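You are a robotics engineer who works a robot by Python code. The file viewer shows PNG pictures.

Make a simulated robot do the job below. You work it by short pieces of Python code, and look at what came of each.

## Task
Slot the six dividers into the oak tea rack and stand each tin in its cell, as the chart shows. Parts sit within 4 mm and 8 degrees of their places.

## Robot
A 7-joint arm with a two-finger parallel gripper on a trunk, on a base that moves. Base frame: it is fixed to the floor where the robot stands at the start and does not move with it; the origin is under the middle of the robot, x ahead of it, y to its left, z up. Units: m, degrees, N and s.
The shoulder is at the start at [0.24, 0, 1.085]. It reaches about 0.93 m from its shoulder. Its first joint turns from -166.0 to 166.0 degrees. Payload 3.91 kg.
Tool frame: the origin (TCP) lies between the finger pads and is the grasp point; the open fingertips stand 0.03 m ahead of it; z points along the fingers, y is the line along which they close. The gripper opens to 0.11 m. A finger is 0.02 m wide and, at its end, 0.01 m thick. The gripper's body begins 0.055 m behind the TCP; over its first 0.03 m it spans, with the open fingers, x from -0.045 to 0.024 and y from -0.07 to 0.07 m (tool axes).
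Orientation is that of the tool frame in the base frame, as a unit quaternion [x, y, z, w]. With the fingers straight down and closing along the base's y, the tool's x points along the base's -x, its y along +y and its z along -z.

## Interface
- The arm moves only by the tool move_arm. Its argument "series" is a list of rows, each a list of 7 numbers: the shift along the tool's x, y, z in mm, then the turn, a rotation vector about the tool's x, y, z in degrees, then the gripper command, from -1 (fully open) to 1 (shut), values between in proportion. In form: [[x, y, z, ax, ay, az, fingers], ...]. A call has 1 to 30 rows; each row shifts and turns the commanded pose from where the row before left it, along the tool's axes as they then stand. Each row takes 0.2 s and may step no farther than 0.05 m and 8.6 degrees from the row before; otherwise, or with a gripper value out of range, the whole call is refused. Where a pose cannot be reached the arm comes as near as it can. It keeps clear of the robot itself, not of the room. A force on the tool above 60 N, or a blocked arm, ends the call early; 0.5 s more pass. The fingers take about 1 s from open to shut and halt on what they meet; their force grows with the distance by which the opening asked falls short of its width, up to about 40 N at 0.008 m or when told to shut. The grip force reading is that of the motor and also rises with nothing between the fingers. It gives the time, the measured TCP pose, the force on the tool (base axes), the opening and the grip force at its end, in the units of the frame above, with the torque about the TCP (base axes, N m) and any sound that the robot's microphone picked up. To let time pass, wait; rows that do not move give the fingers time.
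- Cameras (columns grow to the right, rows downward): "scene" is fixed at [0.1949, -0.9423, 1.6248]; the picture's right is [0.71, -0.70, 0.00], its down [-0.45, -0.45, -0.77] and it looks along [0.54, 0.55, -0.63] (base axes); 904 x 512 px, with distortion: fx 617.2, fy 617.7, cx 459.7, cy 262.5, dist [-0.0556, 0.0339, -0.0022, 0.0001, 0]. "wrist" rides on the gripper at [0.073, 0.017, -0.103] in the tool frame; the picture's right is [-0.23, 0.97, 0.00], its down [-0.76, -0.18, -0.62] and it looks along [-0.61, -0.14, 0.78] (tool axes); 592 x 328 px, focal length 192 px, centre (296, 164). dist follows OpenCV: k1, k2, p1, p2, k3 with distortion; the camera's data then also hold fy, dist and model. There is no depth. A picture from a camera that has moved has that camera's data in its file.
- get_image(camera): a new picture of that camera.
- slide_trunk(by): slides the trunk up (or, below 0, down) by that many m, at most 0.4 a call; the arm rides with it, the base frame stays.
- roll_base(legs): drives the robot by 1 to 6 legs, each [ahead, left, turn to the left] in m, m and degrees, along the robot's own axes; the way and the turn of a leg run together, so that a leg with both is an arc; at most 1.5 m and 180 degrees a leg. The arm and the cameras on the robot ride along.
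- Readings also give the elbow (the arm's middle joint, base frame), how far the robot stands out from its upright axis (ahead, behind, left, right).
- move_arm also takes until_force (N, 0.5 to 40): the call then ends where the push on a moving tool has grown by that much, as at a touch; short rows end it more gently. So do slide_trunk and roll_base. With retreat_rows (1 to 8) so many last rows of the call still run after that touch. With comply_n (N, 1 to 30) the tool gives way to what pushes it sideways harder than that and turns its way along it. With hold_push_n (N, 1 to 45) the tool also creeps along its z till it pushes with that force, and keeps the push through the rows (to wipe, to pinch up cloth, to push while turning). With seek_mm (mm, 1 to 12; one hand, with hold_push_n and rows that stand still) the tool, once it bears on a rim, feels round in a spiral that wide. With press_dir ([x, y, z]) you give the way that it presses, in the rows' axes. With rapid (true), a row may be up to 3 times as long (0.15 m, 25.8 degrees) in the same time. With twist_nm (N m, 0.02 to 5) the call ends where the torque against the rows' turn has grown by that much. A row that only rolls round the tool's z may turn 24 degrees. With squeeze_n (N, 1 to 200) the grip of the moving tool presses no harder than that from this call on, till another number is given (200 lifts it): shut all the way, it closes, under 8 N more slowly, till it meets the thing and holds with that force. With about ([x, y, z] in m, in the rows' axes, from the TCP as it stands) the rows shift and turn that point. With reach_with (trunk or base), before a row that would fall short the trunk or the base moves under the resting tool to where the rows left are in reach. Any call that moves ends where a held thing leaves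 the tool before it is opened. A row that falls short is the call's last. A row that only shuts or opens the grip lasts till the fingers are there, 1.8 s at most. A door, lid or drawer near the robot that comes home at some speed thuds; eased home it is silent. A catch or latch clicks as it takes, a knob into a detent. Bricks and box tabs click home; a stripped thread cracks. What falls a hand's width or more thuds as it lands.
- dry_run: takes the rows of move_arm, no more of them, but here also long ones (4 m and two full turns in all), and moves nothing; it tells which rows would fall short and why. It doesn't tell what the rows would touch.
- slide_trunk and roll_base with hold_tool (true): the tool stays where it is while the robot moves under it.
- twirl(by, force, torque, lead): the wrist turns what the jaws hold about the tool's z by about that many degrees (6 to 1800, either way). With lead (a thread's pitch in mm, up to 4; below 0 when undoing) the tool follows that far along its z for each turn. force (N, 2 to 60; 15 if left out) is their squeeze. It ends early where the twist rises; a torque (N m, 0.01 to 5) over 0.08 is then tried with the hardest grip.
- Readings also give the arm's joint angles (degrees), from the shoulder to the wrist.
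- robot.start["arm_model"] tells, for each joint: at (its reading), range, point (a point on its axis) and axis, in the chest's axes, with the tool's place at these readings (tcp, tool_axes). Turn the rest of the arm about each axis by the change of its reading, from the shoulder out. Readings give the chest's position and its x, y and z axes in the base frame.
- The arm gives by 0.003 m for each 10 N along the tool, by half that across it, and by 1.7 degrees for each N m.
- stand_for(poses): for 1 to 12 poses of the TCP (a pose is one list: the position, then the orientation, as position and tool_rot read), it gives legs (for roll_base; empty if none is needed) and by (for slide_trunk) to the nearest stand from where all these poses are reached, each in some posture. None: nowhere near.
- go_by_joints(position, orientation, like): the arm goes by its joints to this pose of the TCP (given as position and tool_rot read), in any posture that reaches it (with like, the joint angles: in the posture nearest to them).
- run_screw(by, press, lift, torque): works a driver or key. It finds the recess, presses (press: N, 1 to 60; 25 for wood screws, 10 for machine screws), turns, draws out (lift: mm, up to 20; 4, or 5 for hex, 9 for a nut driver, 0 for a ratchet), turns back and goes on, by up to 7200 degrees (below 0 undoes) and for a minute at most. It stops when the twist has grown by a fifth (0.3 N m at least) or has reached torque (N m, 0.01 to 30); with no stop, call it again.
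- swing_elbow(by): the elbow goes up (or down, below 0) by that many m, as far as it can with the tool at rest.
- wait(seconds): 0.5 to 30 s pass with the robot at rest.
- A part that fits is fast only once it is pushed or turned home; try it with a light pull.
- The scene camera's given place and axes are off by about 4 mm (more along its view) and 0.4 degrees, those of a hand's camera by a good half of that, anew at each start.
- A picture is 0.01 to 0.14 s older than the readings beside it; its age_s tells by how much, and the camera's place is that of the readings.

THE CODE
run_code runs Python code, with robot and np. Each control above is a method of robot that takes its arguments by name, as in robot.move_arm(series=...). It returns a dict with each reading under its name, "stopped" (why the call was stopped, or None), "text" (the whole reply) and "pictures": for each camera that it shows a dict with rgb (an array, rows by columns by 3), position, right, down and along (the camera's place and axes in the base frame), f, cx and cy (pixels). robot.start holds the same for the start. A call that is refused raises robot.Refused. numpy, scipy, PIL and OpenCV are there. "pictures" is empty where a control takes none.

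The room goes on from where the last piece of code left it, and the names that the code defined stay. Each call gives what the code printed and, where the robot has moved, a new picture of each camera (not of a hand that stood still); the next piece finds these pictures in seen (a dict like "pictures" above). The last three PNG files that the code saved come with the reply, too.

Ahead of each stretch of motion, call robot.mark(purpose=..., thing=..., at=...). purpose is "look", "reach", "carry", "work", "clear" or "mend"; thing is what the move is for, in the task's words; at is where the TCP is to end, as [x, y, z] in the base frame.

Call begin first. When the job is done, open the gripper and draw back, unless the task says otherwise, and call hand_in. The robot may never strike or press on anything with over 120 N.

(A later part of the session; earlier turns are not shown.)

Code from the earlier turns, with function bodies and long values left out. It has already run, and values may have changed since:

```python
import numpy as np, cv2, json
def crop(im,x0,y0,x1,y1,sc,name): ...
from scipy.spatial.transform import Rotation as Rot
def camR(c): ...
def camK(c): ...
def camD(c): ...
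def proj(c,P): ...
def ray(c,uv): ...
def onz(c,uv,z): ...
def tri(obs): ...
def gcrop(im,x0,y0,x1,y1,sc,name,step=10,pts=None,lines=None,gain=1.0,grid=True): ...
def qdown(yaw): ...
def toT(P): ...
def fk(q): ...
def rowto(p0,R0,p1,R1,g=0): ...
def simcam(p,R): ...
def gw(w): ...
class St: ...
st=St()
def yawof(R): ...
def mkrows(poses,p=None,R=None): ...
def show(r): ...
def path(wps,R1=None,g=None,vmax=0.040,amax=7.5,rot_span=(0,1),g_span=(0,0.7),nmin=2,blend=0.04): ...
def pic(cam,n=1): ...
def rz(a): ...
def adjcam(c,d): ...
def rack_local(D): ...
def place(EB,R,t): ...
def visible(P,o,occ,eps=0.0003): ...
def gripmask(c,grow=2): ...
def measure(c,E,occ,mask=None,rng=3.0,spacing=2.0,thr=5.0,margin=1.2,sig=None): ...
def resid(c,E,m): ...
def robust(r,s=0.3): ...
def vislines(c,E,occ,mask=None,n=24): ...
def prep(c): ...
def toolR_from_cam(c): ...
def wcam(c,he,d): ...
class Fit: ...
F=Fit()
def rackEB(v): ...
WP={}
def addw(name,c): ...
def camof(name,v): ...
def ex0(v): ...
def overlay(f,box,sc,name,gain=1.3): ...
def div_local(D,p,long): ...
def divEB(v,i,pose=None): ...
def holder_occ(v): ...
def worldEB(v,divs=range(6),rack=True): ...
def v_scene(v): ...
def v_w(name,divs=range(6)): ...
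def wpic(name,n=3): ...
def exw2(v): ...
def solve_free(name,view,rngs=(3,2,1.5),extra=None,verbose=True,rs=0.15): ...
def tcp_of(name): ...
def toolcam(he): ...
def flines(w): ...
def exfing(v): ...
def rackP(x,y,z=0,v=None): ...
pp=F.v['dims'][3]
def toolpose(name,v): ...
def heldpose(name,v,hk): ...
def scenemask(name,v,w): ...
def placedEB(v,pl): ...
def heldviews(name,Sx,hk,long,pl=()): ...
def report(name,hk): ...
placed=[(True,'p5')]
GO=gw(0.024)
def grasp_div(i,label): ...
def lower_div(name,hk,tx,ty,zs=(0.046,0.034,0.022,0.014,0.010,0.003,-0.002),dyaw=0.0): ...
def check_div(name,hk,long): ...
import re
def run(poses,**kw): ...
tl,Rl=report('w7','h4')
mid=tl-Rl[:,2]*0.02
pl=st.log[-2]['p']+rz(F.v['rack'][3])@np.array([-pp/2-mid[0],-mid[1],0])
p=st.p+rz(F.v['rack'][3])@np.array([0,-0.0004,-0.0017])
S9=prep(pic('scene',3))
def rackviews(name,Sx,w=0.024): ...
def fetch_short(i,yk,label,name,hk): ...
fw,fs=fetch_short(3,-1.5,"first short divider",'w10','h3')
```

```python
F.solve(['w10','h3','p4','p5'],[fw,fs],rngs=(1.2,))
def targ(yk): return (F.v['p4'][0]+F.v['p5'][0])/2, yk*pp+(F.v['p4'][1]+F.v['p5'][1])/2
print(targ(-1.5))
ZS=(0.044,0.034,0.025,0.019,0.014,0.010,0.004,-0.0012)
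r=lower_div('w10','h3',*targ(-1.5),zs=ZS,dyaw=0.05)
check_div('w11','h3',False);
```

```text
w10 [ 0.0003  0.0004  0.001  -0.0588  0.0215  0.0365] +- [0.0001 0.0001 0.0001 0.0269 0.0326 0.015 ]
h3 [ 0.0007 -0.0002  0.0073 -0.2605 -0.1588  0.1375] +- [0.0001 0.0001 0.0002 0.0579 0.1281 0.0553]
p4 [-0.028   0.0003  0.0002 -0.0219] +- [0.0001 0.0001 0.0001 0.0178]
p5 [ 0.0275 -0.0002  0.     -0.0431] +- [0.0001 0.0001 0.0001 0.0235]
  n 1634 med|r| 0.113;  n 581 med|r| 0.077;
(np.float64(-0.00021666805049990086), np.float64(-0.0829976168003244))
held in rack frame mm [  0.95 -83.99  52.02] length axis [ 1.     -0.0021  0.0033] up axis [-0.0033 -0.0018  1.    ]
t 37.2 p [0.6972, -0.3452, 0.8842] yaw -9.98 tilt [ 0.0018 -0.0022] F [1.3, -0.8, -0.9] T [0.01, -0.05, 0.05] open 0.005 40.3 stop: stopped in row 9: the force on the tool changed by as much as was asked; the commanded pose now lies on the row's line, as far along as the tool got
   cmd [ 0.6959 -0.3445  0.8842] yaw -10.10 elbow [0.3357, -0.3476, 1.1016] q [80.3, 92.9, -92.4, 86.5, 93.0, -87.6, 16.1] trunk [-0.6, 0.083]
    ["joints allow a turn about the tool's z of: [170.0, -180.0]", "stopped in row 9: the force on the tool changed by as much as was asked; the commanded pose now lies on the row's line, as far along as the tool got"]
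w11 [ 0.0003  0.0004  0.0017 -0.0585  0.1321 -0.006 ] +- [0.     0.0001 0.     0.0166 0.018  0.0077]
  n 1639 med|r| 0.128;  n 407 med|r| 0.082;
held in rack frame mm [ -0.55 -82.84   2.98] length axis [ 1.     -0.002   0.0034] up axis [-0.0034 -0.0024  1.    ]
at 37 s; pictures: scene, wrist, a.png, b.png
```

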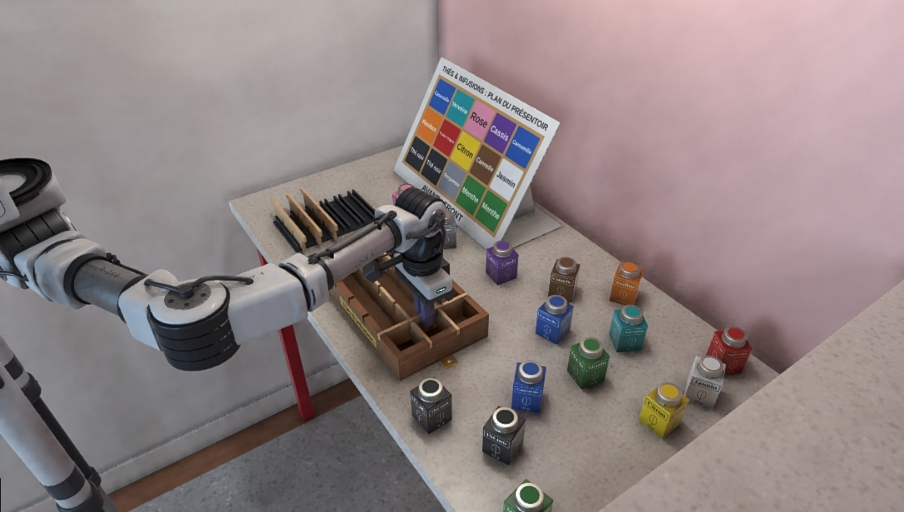

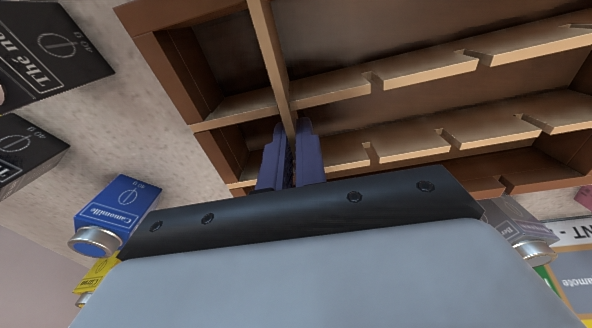

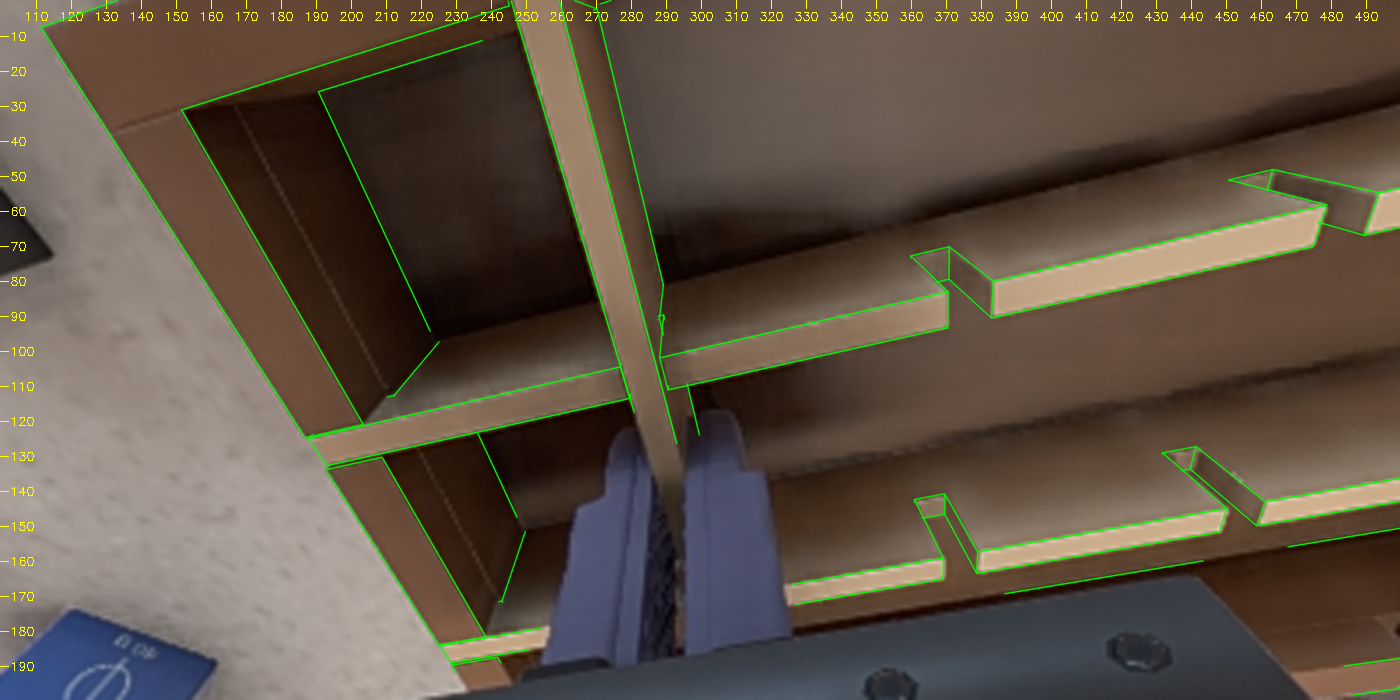

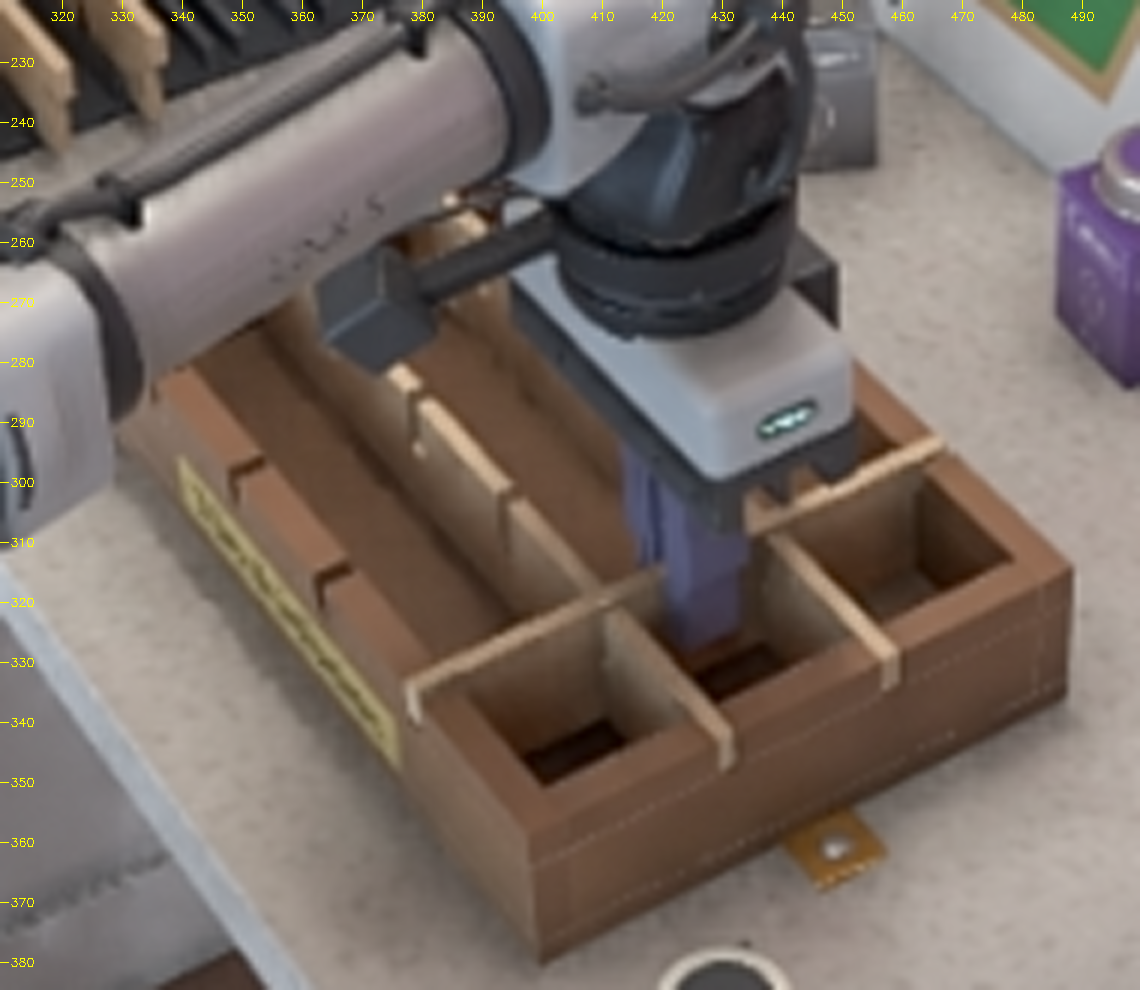

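```python
p=st.p+[0,0,-0.0037]
robot.mark(purpose="work",thing="first short divider",at=list(map(float,p)))
run([(st.p+[0,0,-0.002],st.R,1.0),(p,st.R,1.0)])
check_div('w12','h3',False);
```

```text
t 37.9 p [0.6969, -0.3447, 0.88] yaw -9.87 tilt [-0.0003 -0.004 ] F [2.4, -2.1, 1.3] T [0.03, 0.03, 0.03] open 0.005 39.7 stop: None
   cmd [ 0.6959 -0.3445  0.8805] yaw -10.10 elbow [0.3346, -0.349, 1.1002] q [80.3, 92.7, -92.6, 86.5, 92.7, -87.5, 16.1] trunk [-0.6, 0.083]
    ["joints allow a turn about the tool's z of: [170.0, -180.0]"]
w12 [ 0.0012  0.0004  0.0013  0.0103  0.1687 -0.0329] +- [0.     0.0001 0.     0.0167 0.0187 0.0075]
  n 1592 med|r| 0.127;  n 408 med|r| 0.081;
held in rack frame mm [ -0.53 -82.78   0.71] length axis [ 1.     -0.0018  0.002 ] up axis [-0.002 -0.001  1.   ]
at 38 s; pictures: scene, wrist, a.png, b.png
```

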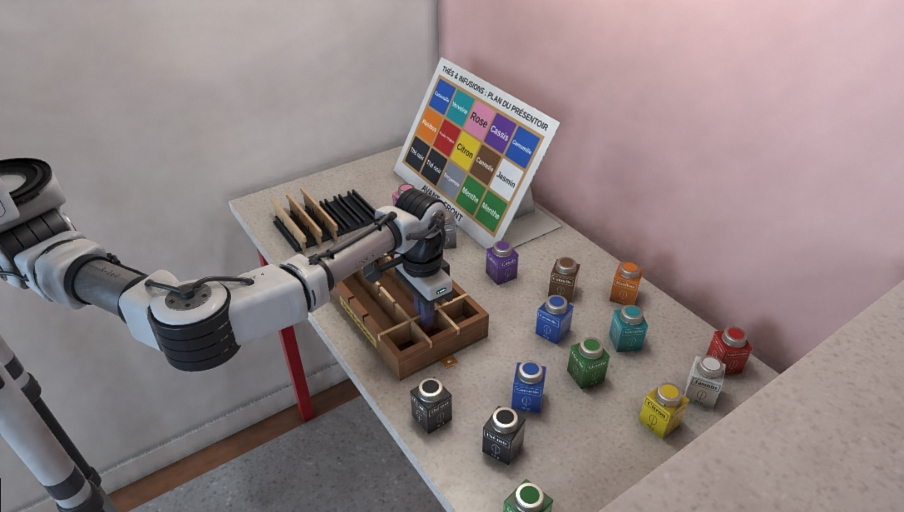

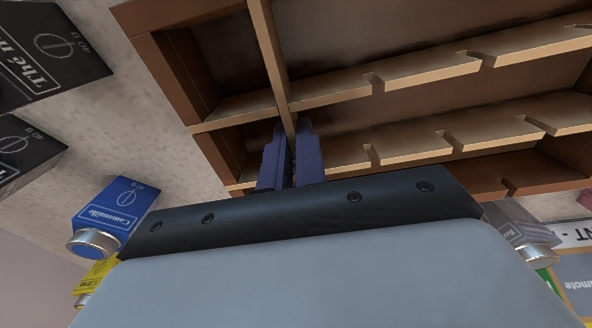

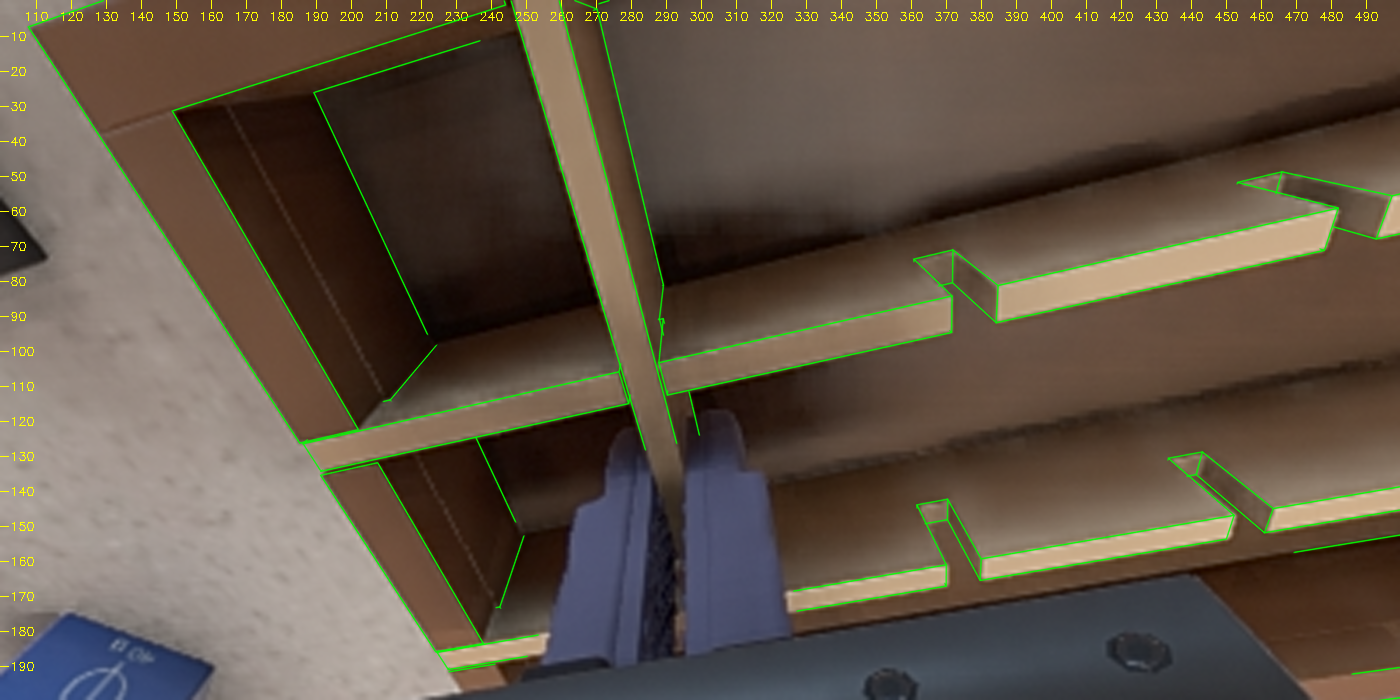

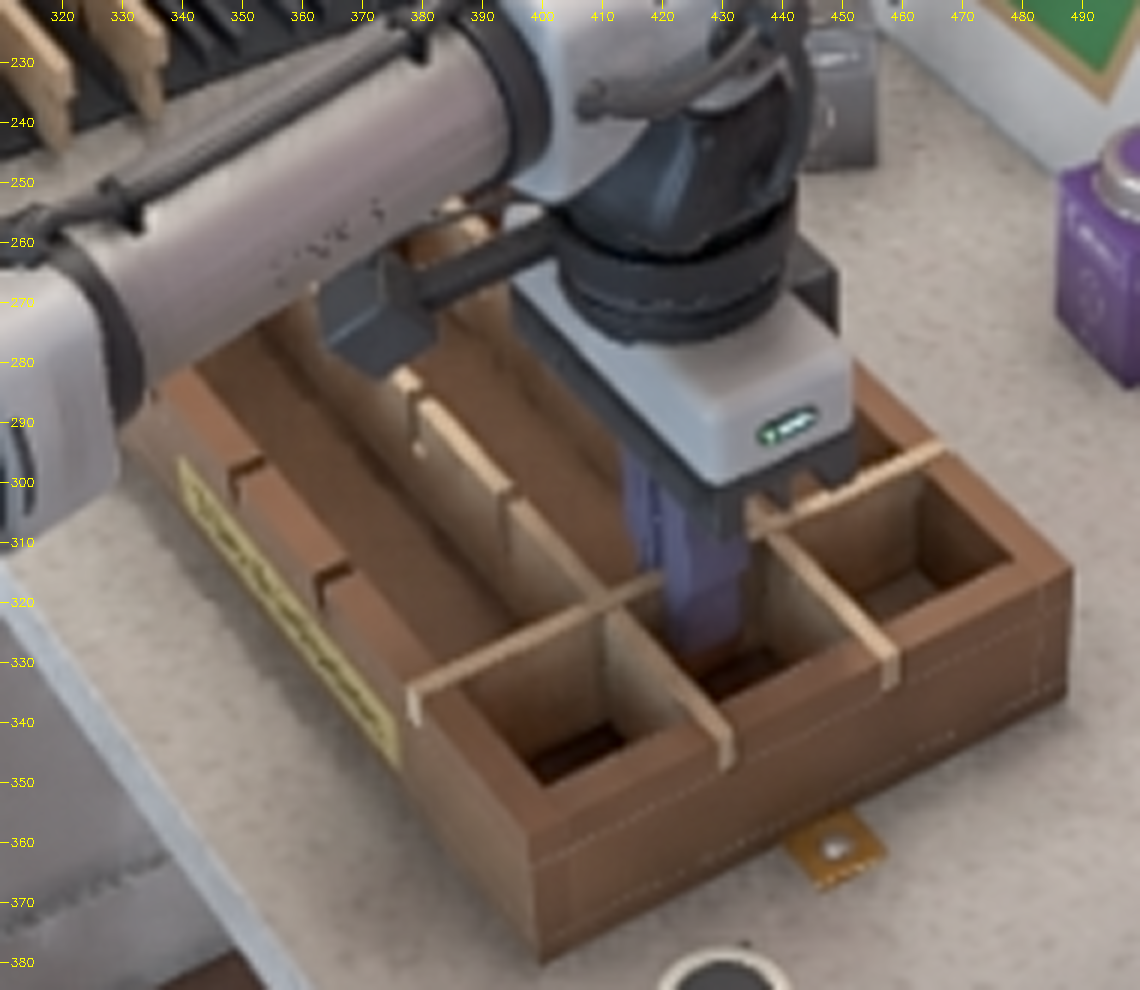

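```python
def release_short(k,yk,label):
    robot.mark(purpose="clear",thing=label,at=list(map(float,st.p)))
    run([(st.p,st.R,GO)])
    F.add(k,[-0.0003,yk*pp,0,-90],[0.001,0.001,0.001,0.3]); placed.append((False,k))
release_short('p3',-1.5,"first short divider")
fw,fs=fetch_short(2,-0.5,"second short divider",'w13','h2')
F.solve(['w13','h2','p4','p5','p3'],[fw,fs],rngs=(1.2,)); report('w13','h2'); print(targ(-.5))
```

```text
t 38.7 p [0.6968, -0.343, 0.8803] yaw -9.98 tilt [-0.0003 -0.004 ] F [0.2, 0.0, 0.0] T [-0.03, -0.01, -0.02] open 0.024 0.2 stop: None
   cmd [ 0.6959 -0.3445  0.8805] yaw -10.10 elbow [0.3347, -0.3499, 1.1006] q [80.4, 92.7, -92.6, 86.8, 92.7, -87.5, 16.2] trunk [-0.6, 0.083]
    ['mean force: [1.59, -0.87, 0.35]', "joints allow a turn about the tool's z of: [170.0, -180.0]"]
t 43.8 p [0.763, 0.0775, 0.8795] yaw 80.02 tilt [ 0.001  -0.0043] F [0.2, -1.0, -0.3] T [0.02, -0.02, 0.0] open 0.0049 40.0 stop: None
   cmd [0.7637 0.0778 0.8782] yaw 79.90 elbow [0.5379, -0.2052, 1.0906] q [40.2, 91.8, -91.4, 97.5, 91.5, -88.6, -22.9] trunk [-0.6, 0.083]
    ['mean force: [0.17, -0.14, -0.23]', "joints allow a turn about the tool's z of: [190.0, -140.0]"]
t 48.0 p [0.7072, -0.2902, 0.9335] yaw -9.64 tilt [ 0.002  -0.0002] F [1.3, 0.4, -0.2] T [0.02, 0.0, 0.0] open 0.0048 40.1 stop: None
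   cmd [ 0.7066 -0.2911  0.9339] yaw -10.15 elbow [0.3496, -0.3402, 1.126] q [78.1, 96.7, -88.9, 91.8, 96.6, -90.8, 23.6] trunk [-0.6, 0.083]
    ["joints allow a turn about the tool's z of: [150.0, -190.0]"]
w13 [ 0.0006 -0.0008  0.0011 -0.09    0.1051 -0.0422] +- [0.0001 0.0001 0.     0.0173 0.0191 0.008 ]
h2 [ 0.0002 -0.0002  0.0087 -0.2491 -0.367   0.1752] +- [0.0001 0.0001 0.0001 0.0627 0.1289 0.0624]
  n 1868 med|r| 0.110;  n 802 med|r| 0.085;
held in rack frame mm [ -0.11 -27.24  50.96] length axis [1.     0.002  0.0096] up axis [-0.0096 -0.003   0.9999]
w13 [ 0.0004 -0.0002  0.0011 -0.2088  0.0722 -0.0427] +- [0.0001 0.0001 0.     0.0258 0.0224 0.0124]
h2 [-0.0001 -0.0002  0.009  -0.2748 -0.3352  0.1799] +- [0.0001 0.0001 0.0001 0.0628 0.1292 0.0622]
p4 [-0.028   0.0002  0.0001  0.0175] +- [0.     0.0001 0.0001 0.0148]
p5 [0.0274 0.0001 0.0001 0.0171] +- [0.0001 0.0001 0.0001 0.0215]
p3 [ -0.0006  -0.0829  -0.0001 -90.0892] +- [0.0001 0.0001 0.0001 0.0383]
  n 1868 med|r| 0.100;  n 802 med|r| 0.083;
held in rack frame mm [ -0.04 -26.94  50.71] length axis [0.9999 0.0019 0.01  ] up axis [-0.01   -0.0015  0.9999]
(np.float64(-0.0003137813712147039), np.float64(-0.02754339973577047))
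at 48 s; pictures: scene, wrist, a.png, b.png
```

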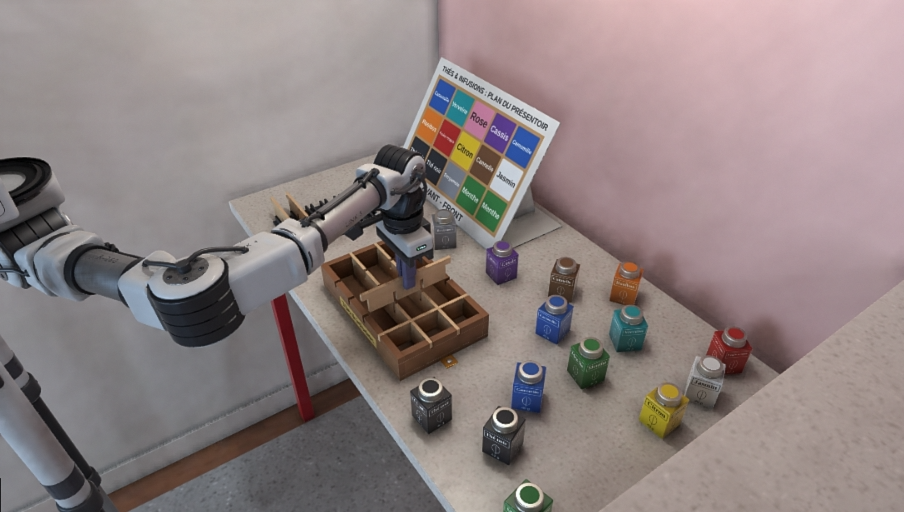

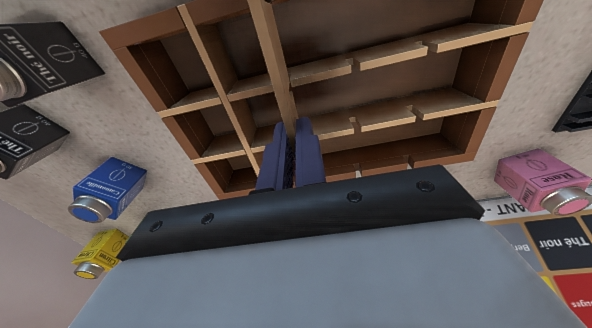

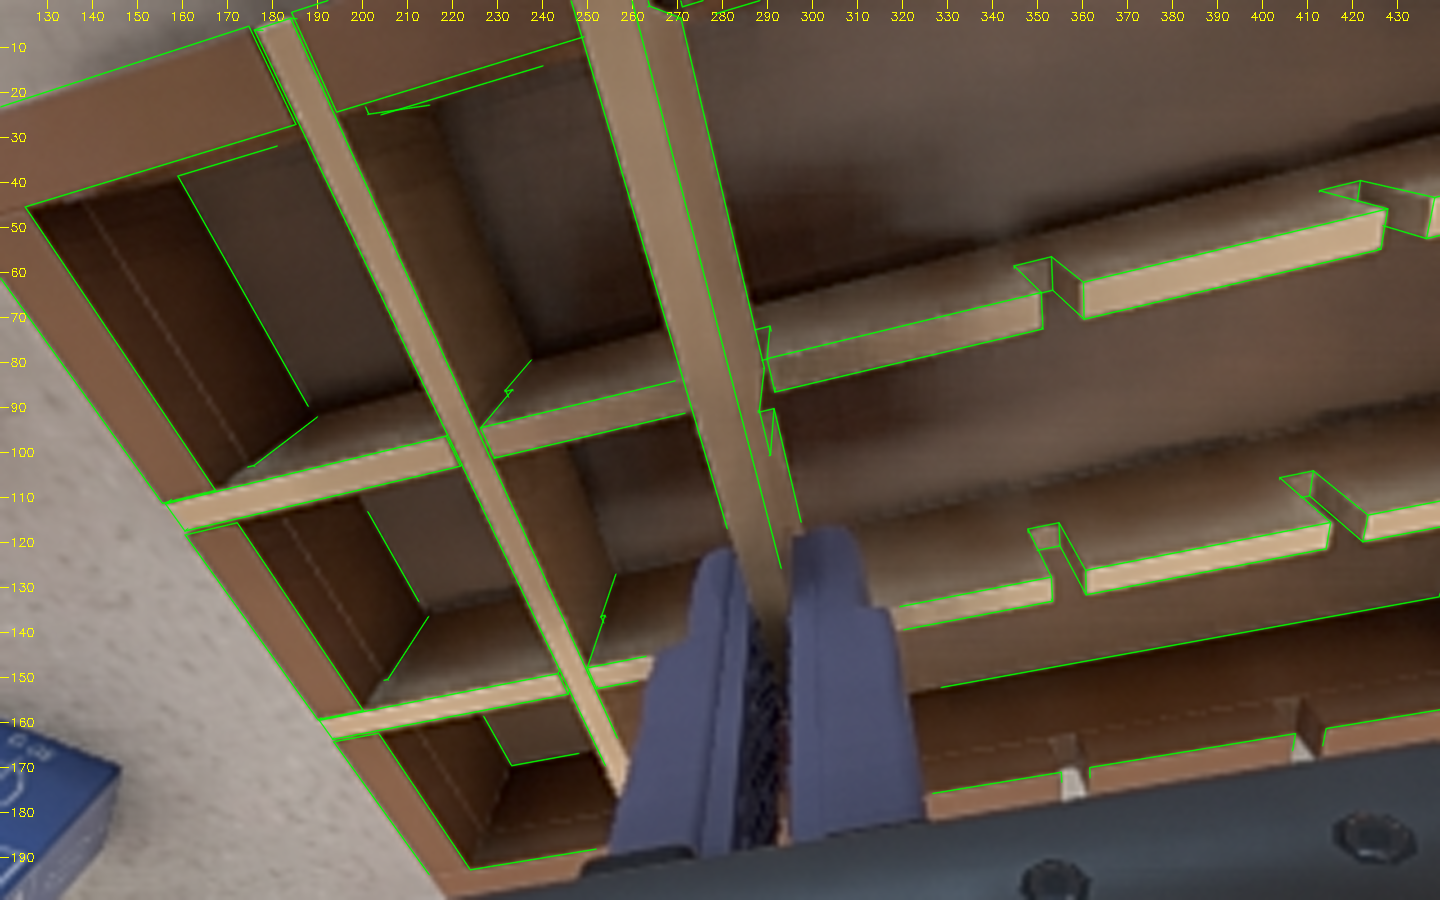

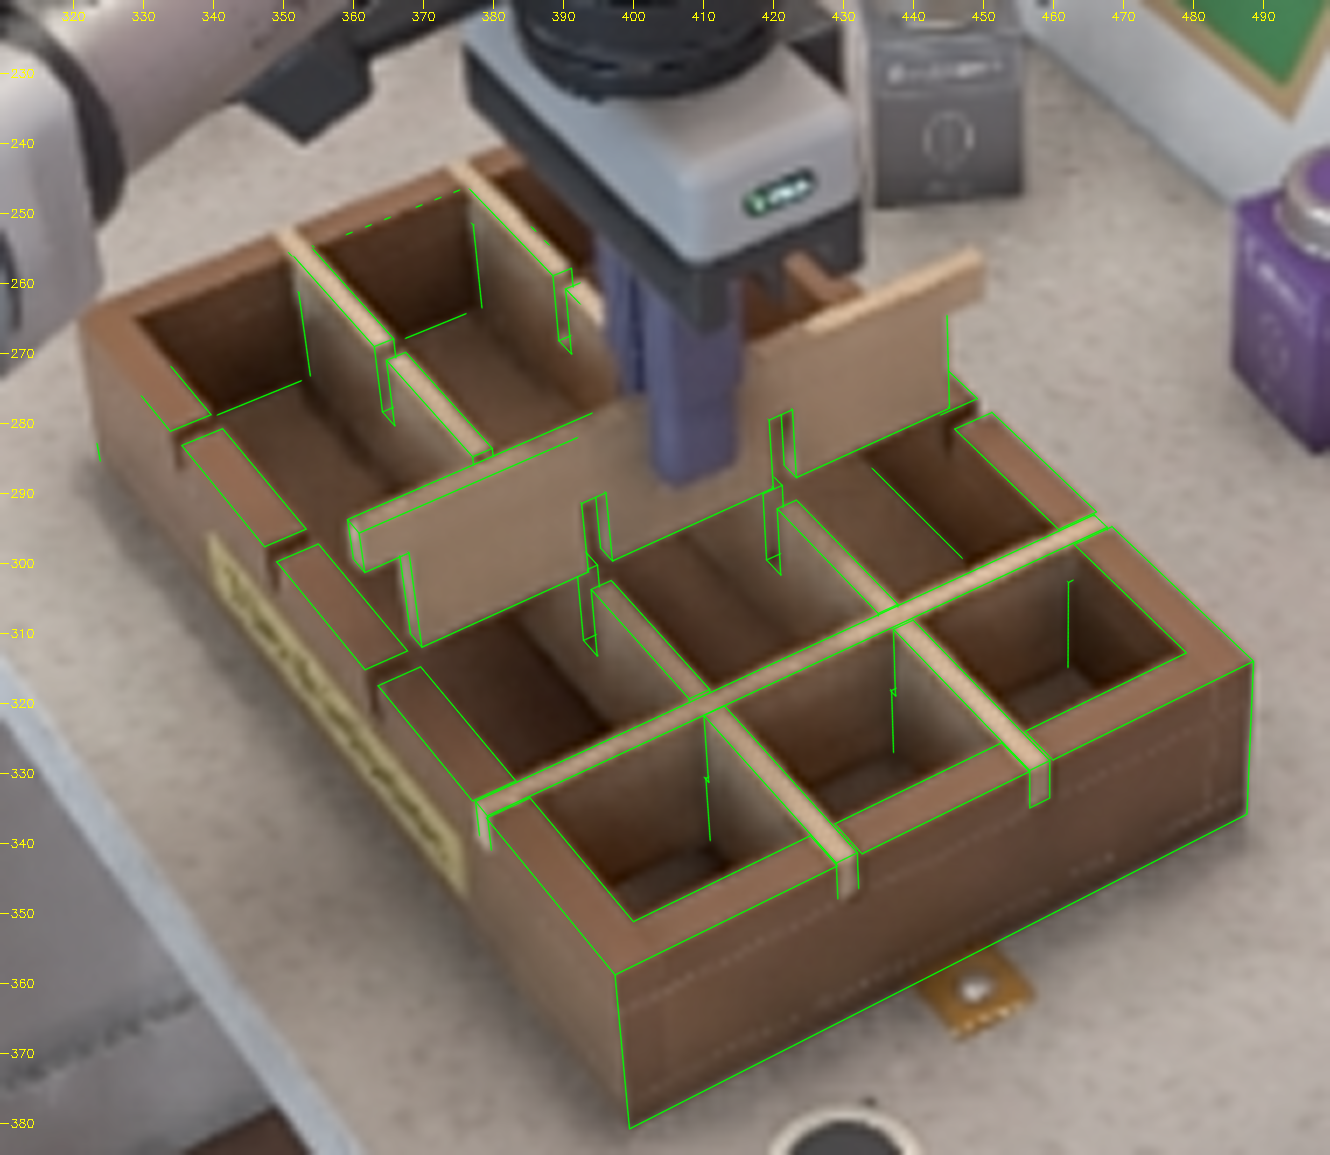

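```python
def lower_short(name,hk,yk,k=0.7):
    tl,Rl=report(name,hk); Rr=rz(F.v['rack'][3]); tx,ty=targ(yk)
    rv=Rot.from_matrix(rz(-90)@Rl.T).as_rotvec()*k
    dR=Rot.from_rotvec(rv)
    tcp=Rr.T@(toolpose(name,F.v)[0]-F.v['rack'][:3])
    mid=tl-Rl[:,2]*0.025; mid=tcp+dR.apply(mid-tcp)
    p=st.p+Rr@np.array([tx-mid[0],ty-mid[1],0]); z0=tl[2]
    R=Rot.from_rotvec(Rr@rv)*st.R
    ps=[(p+[0,0,-0.002],R,1.0)]+[(p+[0,0,-(z0-z)],R,1.0) for z in (0.044,0.034,0.025,0.019,0.014,0.010,0.004)]
    r=run(ps,until_force=5)
    if r['stopped'] is None:
        r=run([(p+[0,0,-(z0-0.001)],R,1.0),(p+[0,0,-(z0+0.0008)],R,1.0)])
    return r
r=lower_short('w13','h2',-0.5)
check_div('w14','h2',False);
```

```text
held in rack frame mm [ -0.04 -26.94  50.71] length axis [0.9999 0.0019 0.01  ] up axis [-0.01   -0.0015  0.9999]
t 50.2 p [0.7067, -0.2918, 0.9054] yaw -10.21 tilt [-0.0083 -0.0033] F [0.7, 0.2, 2.3] T [0.01, -0.08, 0.0] open 0.0048 40.0 stop: stopped in row 7: the force on the tool changed by as much as was asked; the commanded pose now lies on the row's line, as far along as the tool got
   cmd [ 0.7062 -0.2916  0.9054] yaw -10.23 elbow [0.3495, -0.3437, 1.1146] q [77.8, 95.2, -91.3, 91.8, 95.1, -89.0, 24.1] trunk [-0.599, 0.084]
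    ["joints allow a turn about the tool's z of: [150.0, -190.0]", "stopped in row 7: the force on the tool changed by as much as was asked; the commanded pose now lies on the row's line, as far along as the tool got"]
w14 [-0.0002 -0.0002 -0.001  -0.2466  0.0213  0.0415] +- [0.     0.0001 0.     0.0121 0.0162 0.0057]
  n 2055 med|r| 0.113;  n 703 med|r| 0.086;
held in rack frame mm [ -0.43 -28.07  22.31] length axis [ 1.     -0.0067 -0.0003] up axis [0.0003 0.0015 1.    ]
at 50 s; pictures: scene, wrist, a.png, b.png
```

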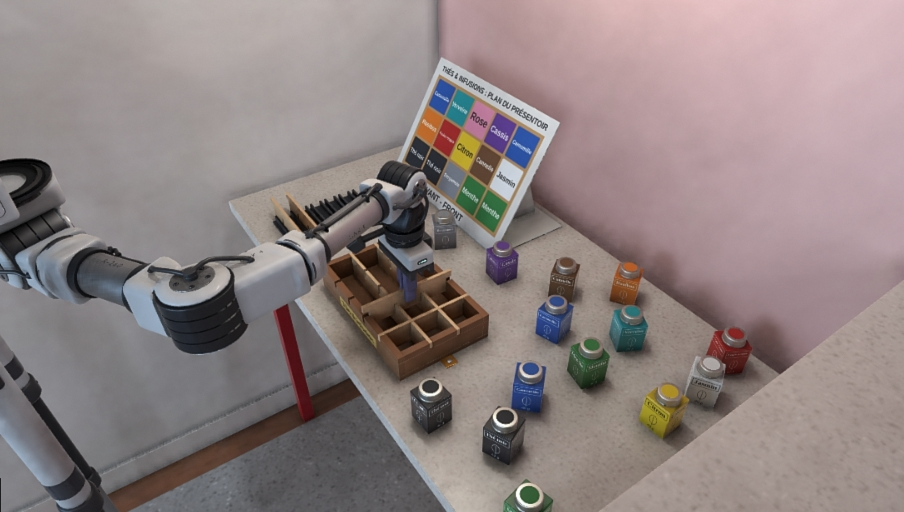

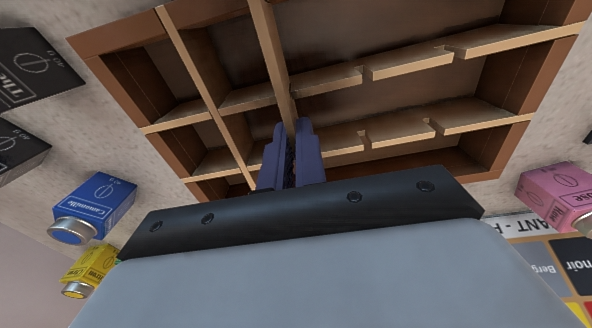

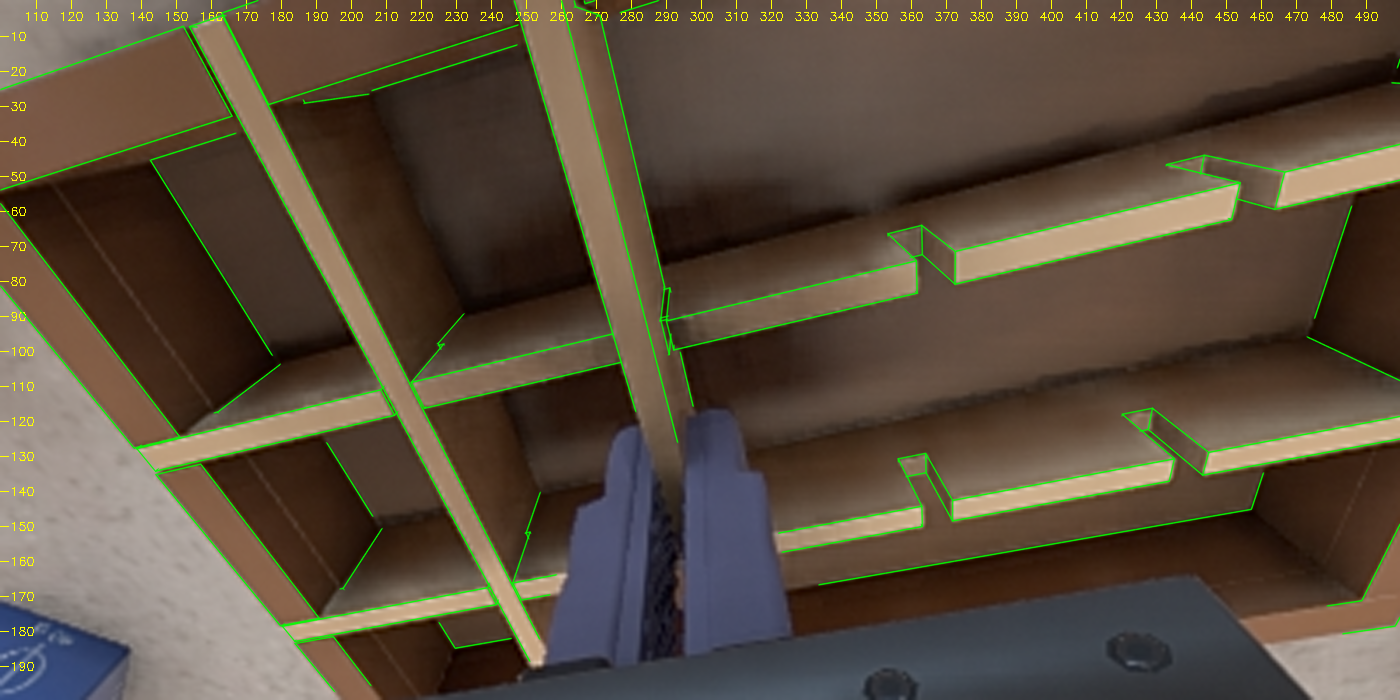

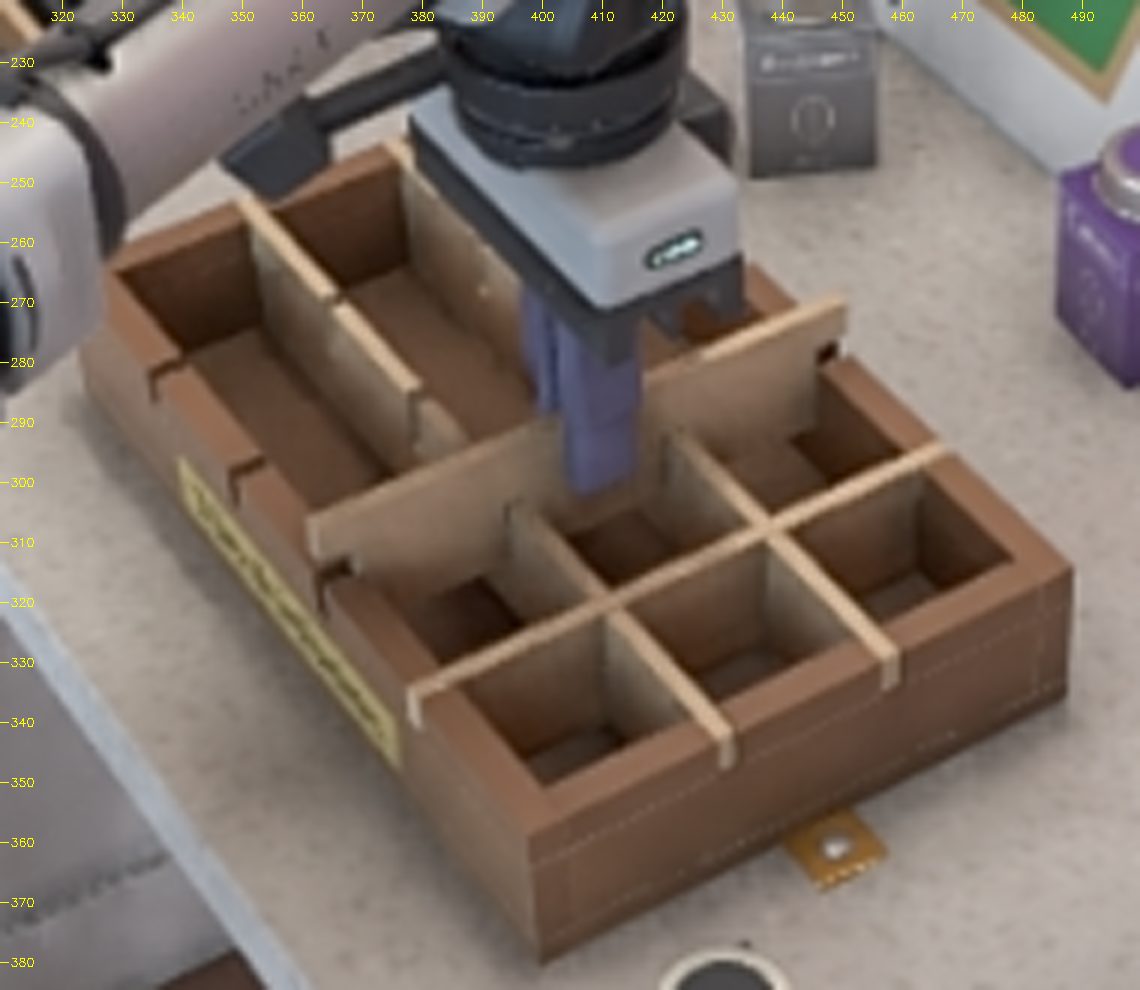

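```python
Rr=rz(F.v['rack'][3])
p=st.p+Rr@np.array([0.0001,0.00055,0.0006]); R=Rot.from_euler('z',0.35,degrees=True)*st.R
run([(p,R,1.0)])
check_div('w15','h2',False);
```

```text
t 50.7 p [0.7067, -0.2918, 0.9054] yaw -9.87 tilt [-0.0081 -0.0013] F [-0.3, 0.5, 1.2] T [-0.02, -0.04, -0.04] open 0.0048 39.6 stop: None
   cmd [ 0.7064 -0.2911  0.906 ] yaw -9.88 elbow [0.3495, -0.3437, 1.1146] q [77.9, 95.1, -91.2, 91.9, 95.1, -89.0, 23.7] trunk [-0.599, 0.084]
    ["joints allow a turn about the tool's z of: [150.0, -190.0]"]
w15 [-0.0006 -0.0004  0.0012 -0.1835  0.0766 -0.0987] +- [0.     0.0001 0.     0.0122 0.0162 0.0059]
  n 2040 med|r| 0.113;  n 704 med|r| 0.088;
held in rack frame mm [ -0.42 -28.11  22.31] length axis [ 1.     -0.0008 -0.0003] up axis [0.0003 0.0018 1.    ]
at 51 s; pictures: scene, wrist, a.png, b.png
```

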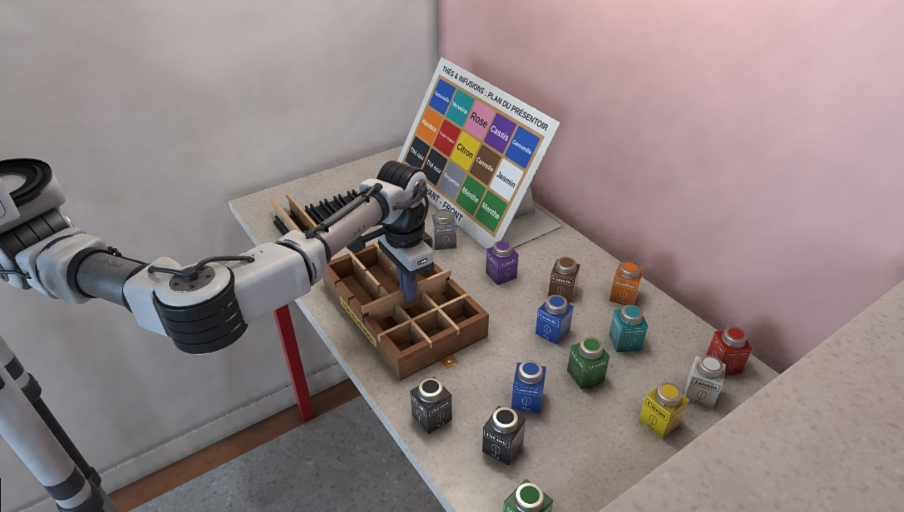

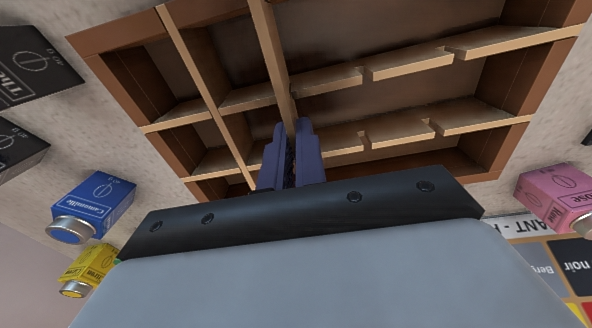

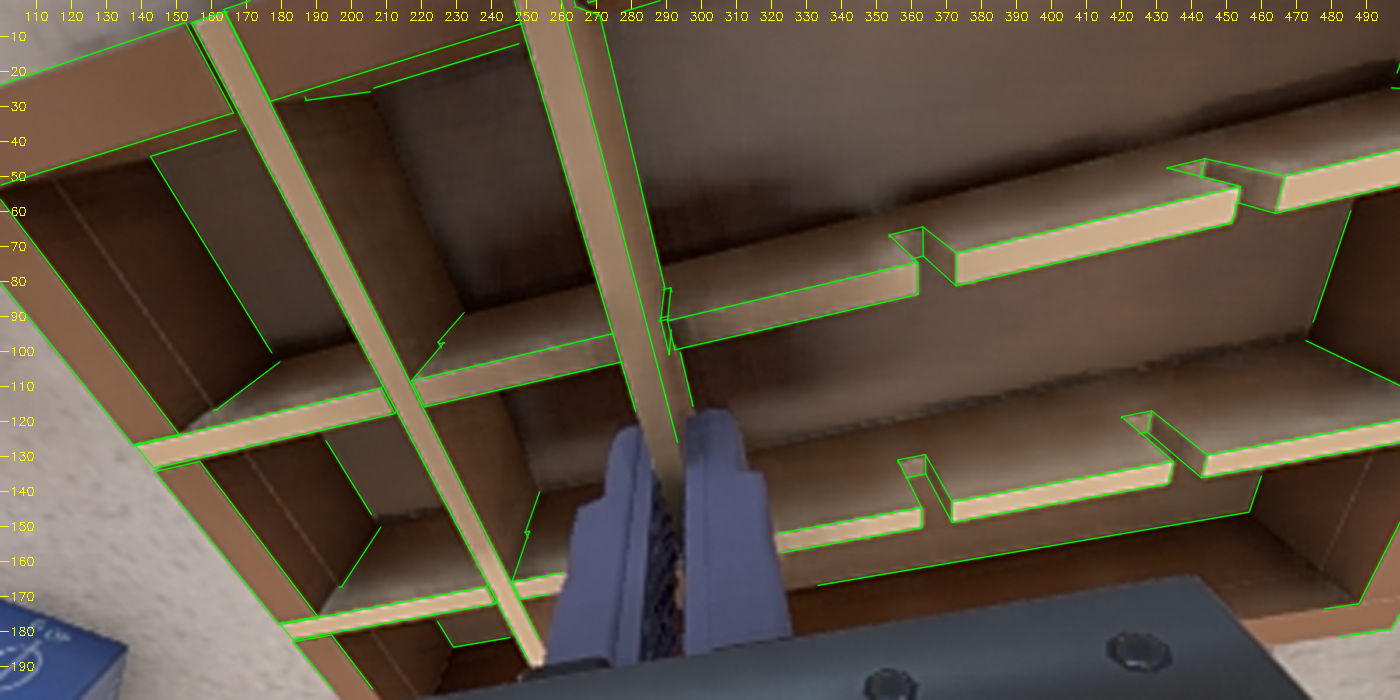

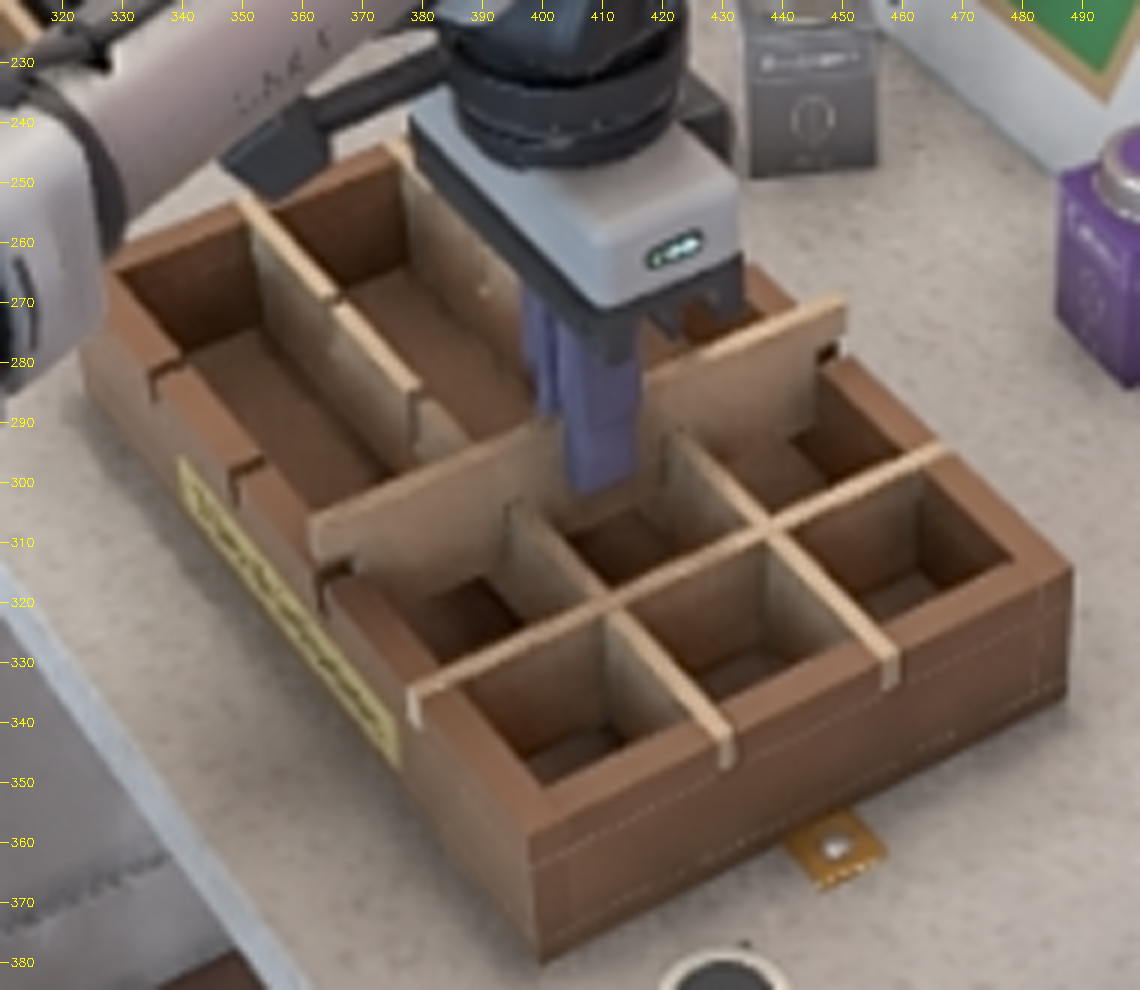

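```python
p=st.p+Rr@np.array([0.0,0.0004,0.0013])
run([(p,st.R,1.0)])
check_div('w16','h2',False);
```

```text
t 51.0 p [0.7075, -0.2924, 0.9064] yaw -9.64 tilt [-0.0081 -0.0013] F [0.0, -0.4, -0.6] T [-0.02, -0.01, 0.0] open 0.0048 39.6 stop: None
   cmd [ 0.7065 -0.2907  0.9073] yaw -9.88 elbow [0.3501, -0.3419, 1.1154] q [77.9, 95.2, -91.1, 91.8, 95.1, -89.1, 23.6] trunk [-0.599, 0.084]
    ["joints allow a turn about the tool's z of: [150.0, -190.0]"]
w16 [ 0.0005 -0.0004  0.0012 -0.0739  0.0757  0.0158] +- [0.     0.0001 0.     0.0121 0.016  0.0058]
  n 2029 med|r| 0.113;  n 702 med|r| 0.097;
held in rack frame mm [ -0.4  -28.07  23.01] length axis [ 1.      0.002  -0.0003] up axis [0.0003 0.0013 1.    ]
at 51 s; pictures: scene, wrist, a.png, b.png
```

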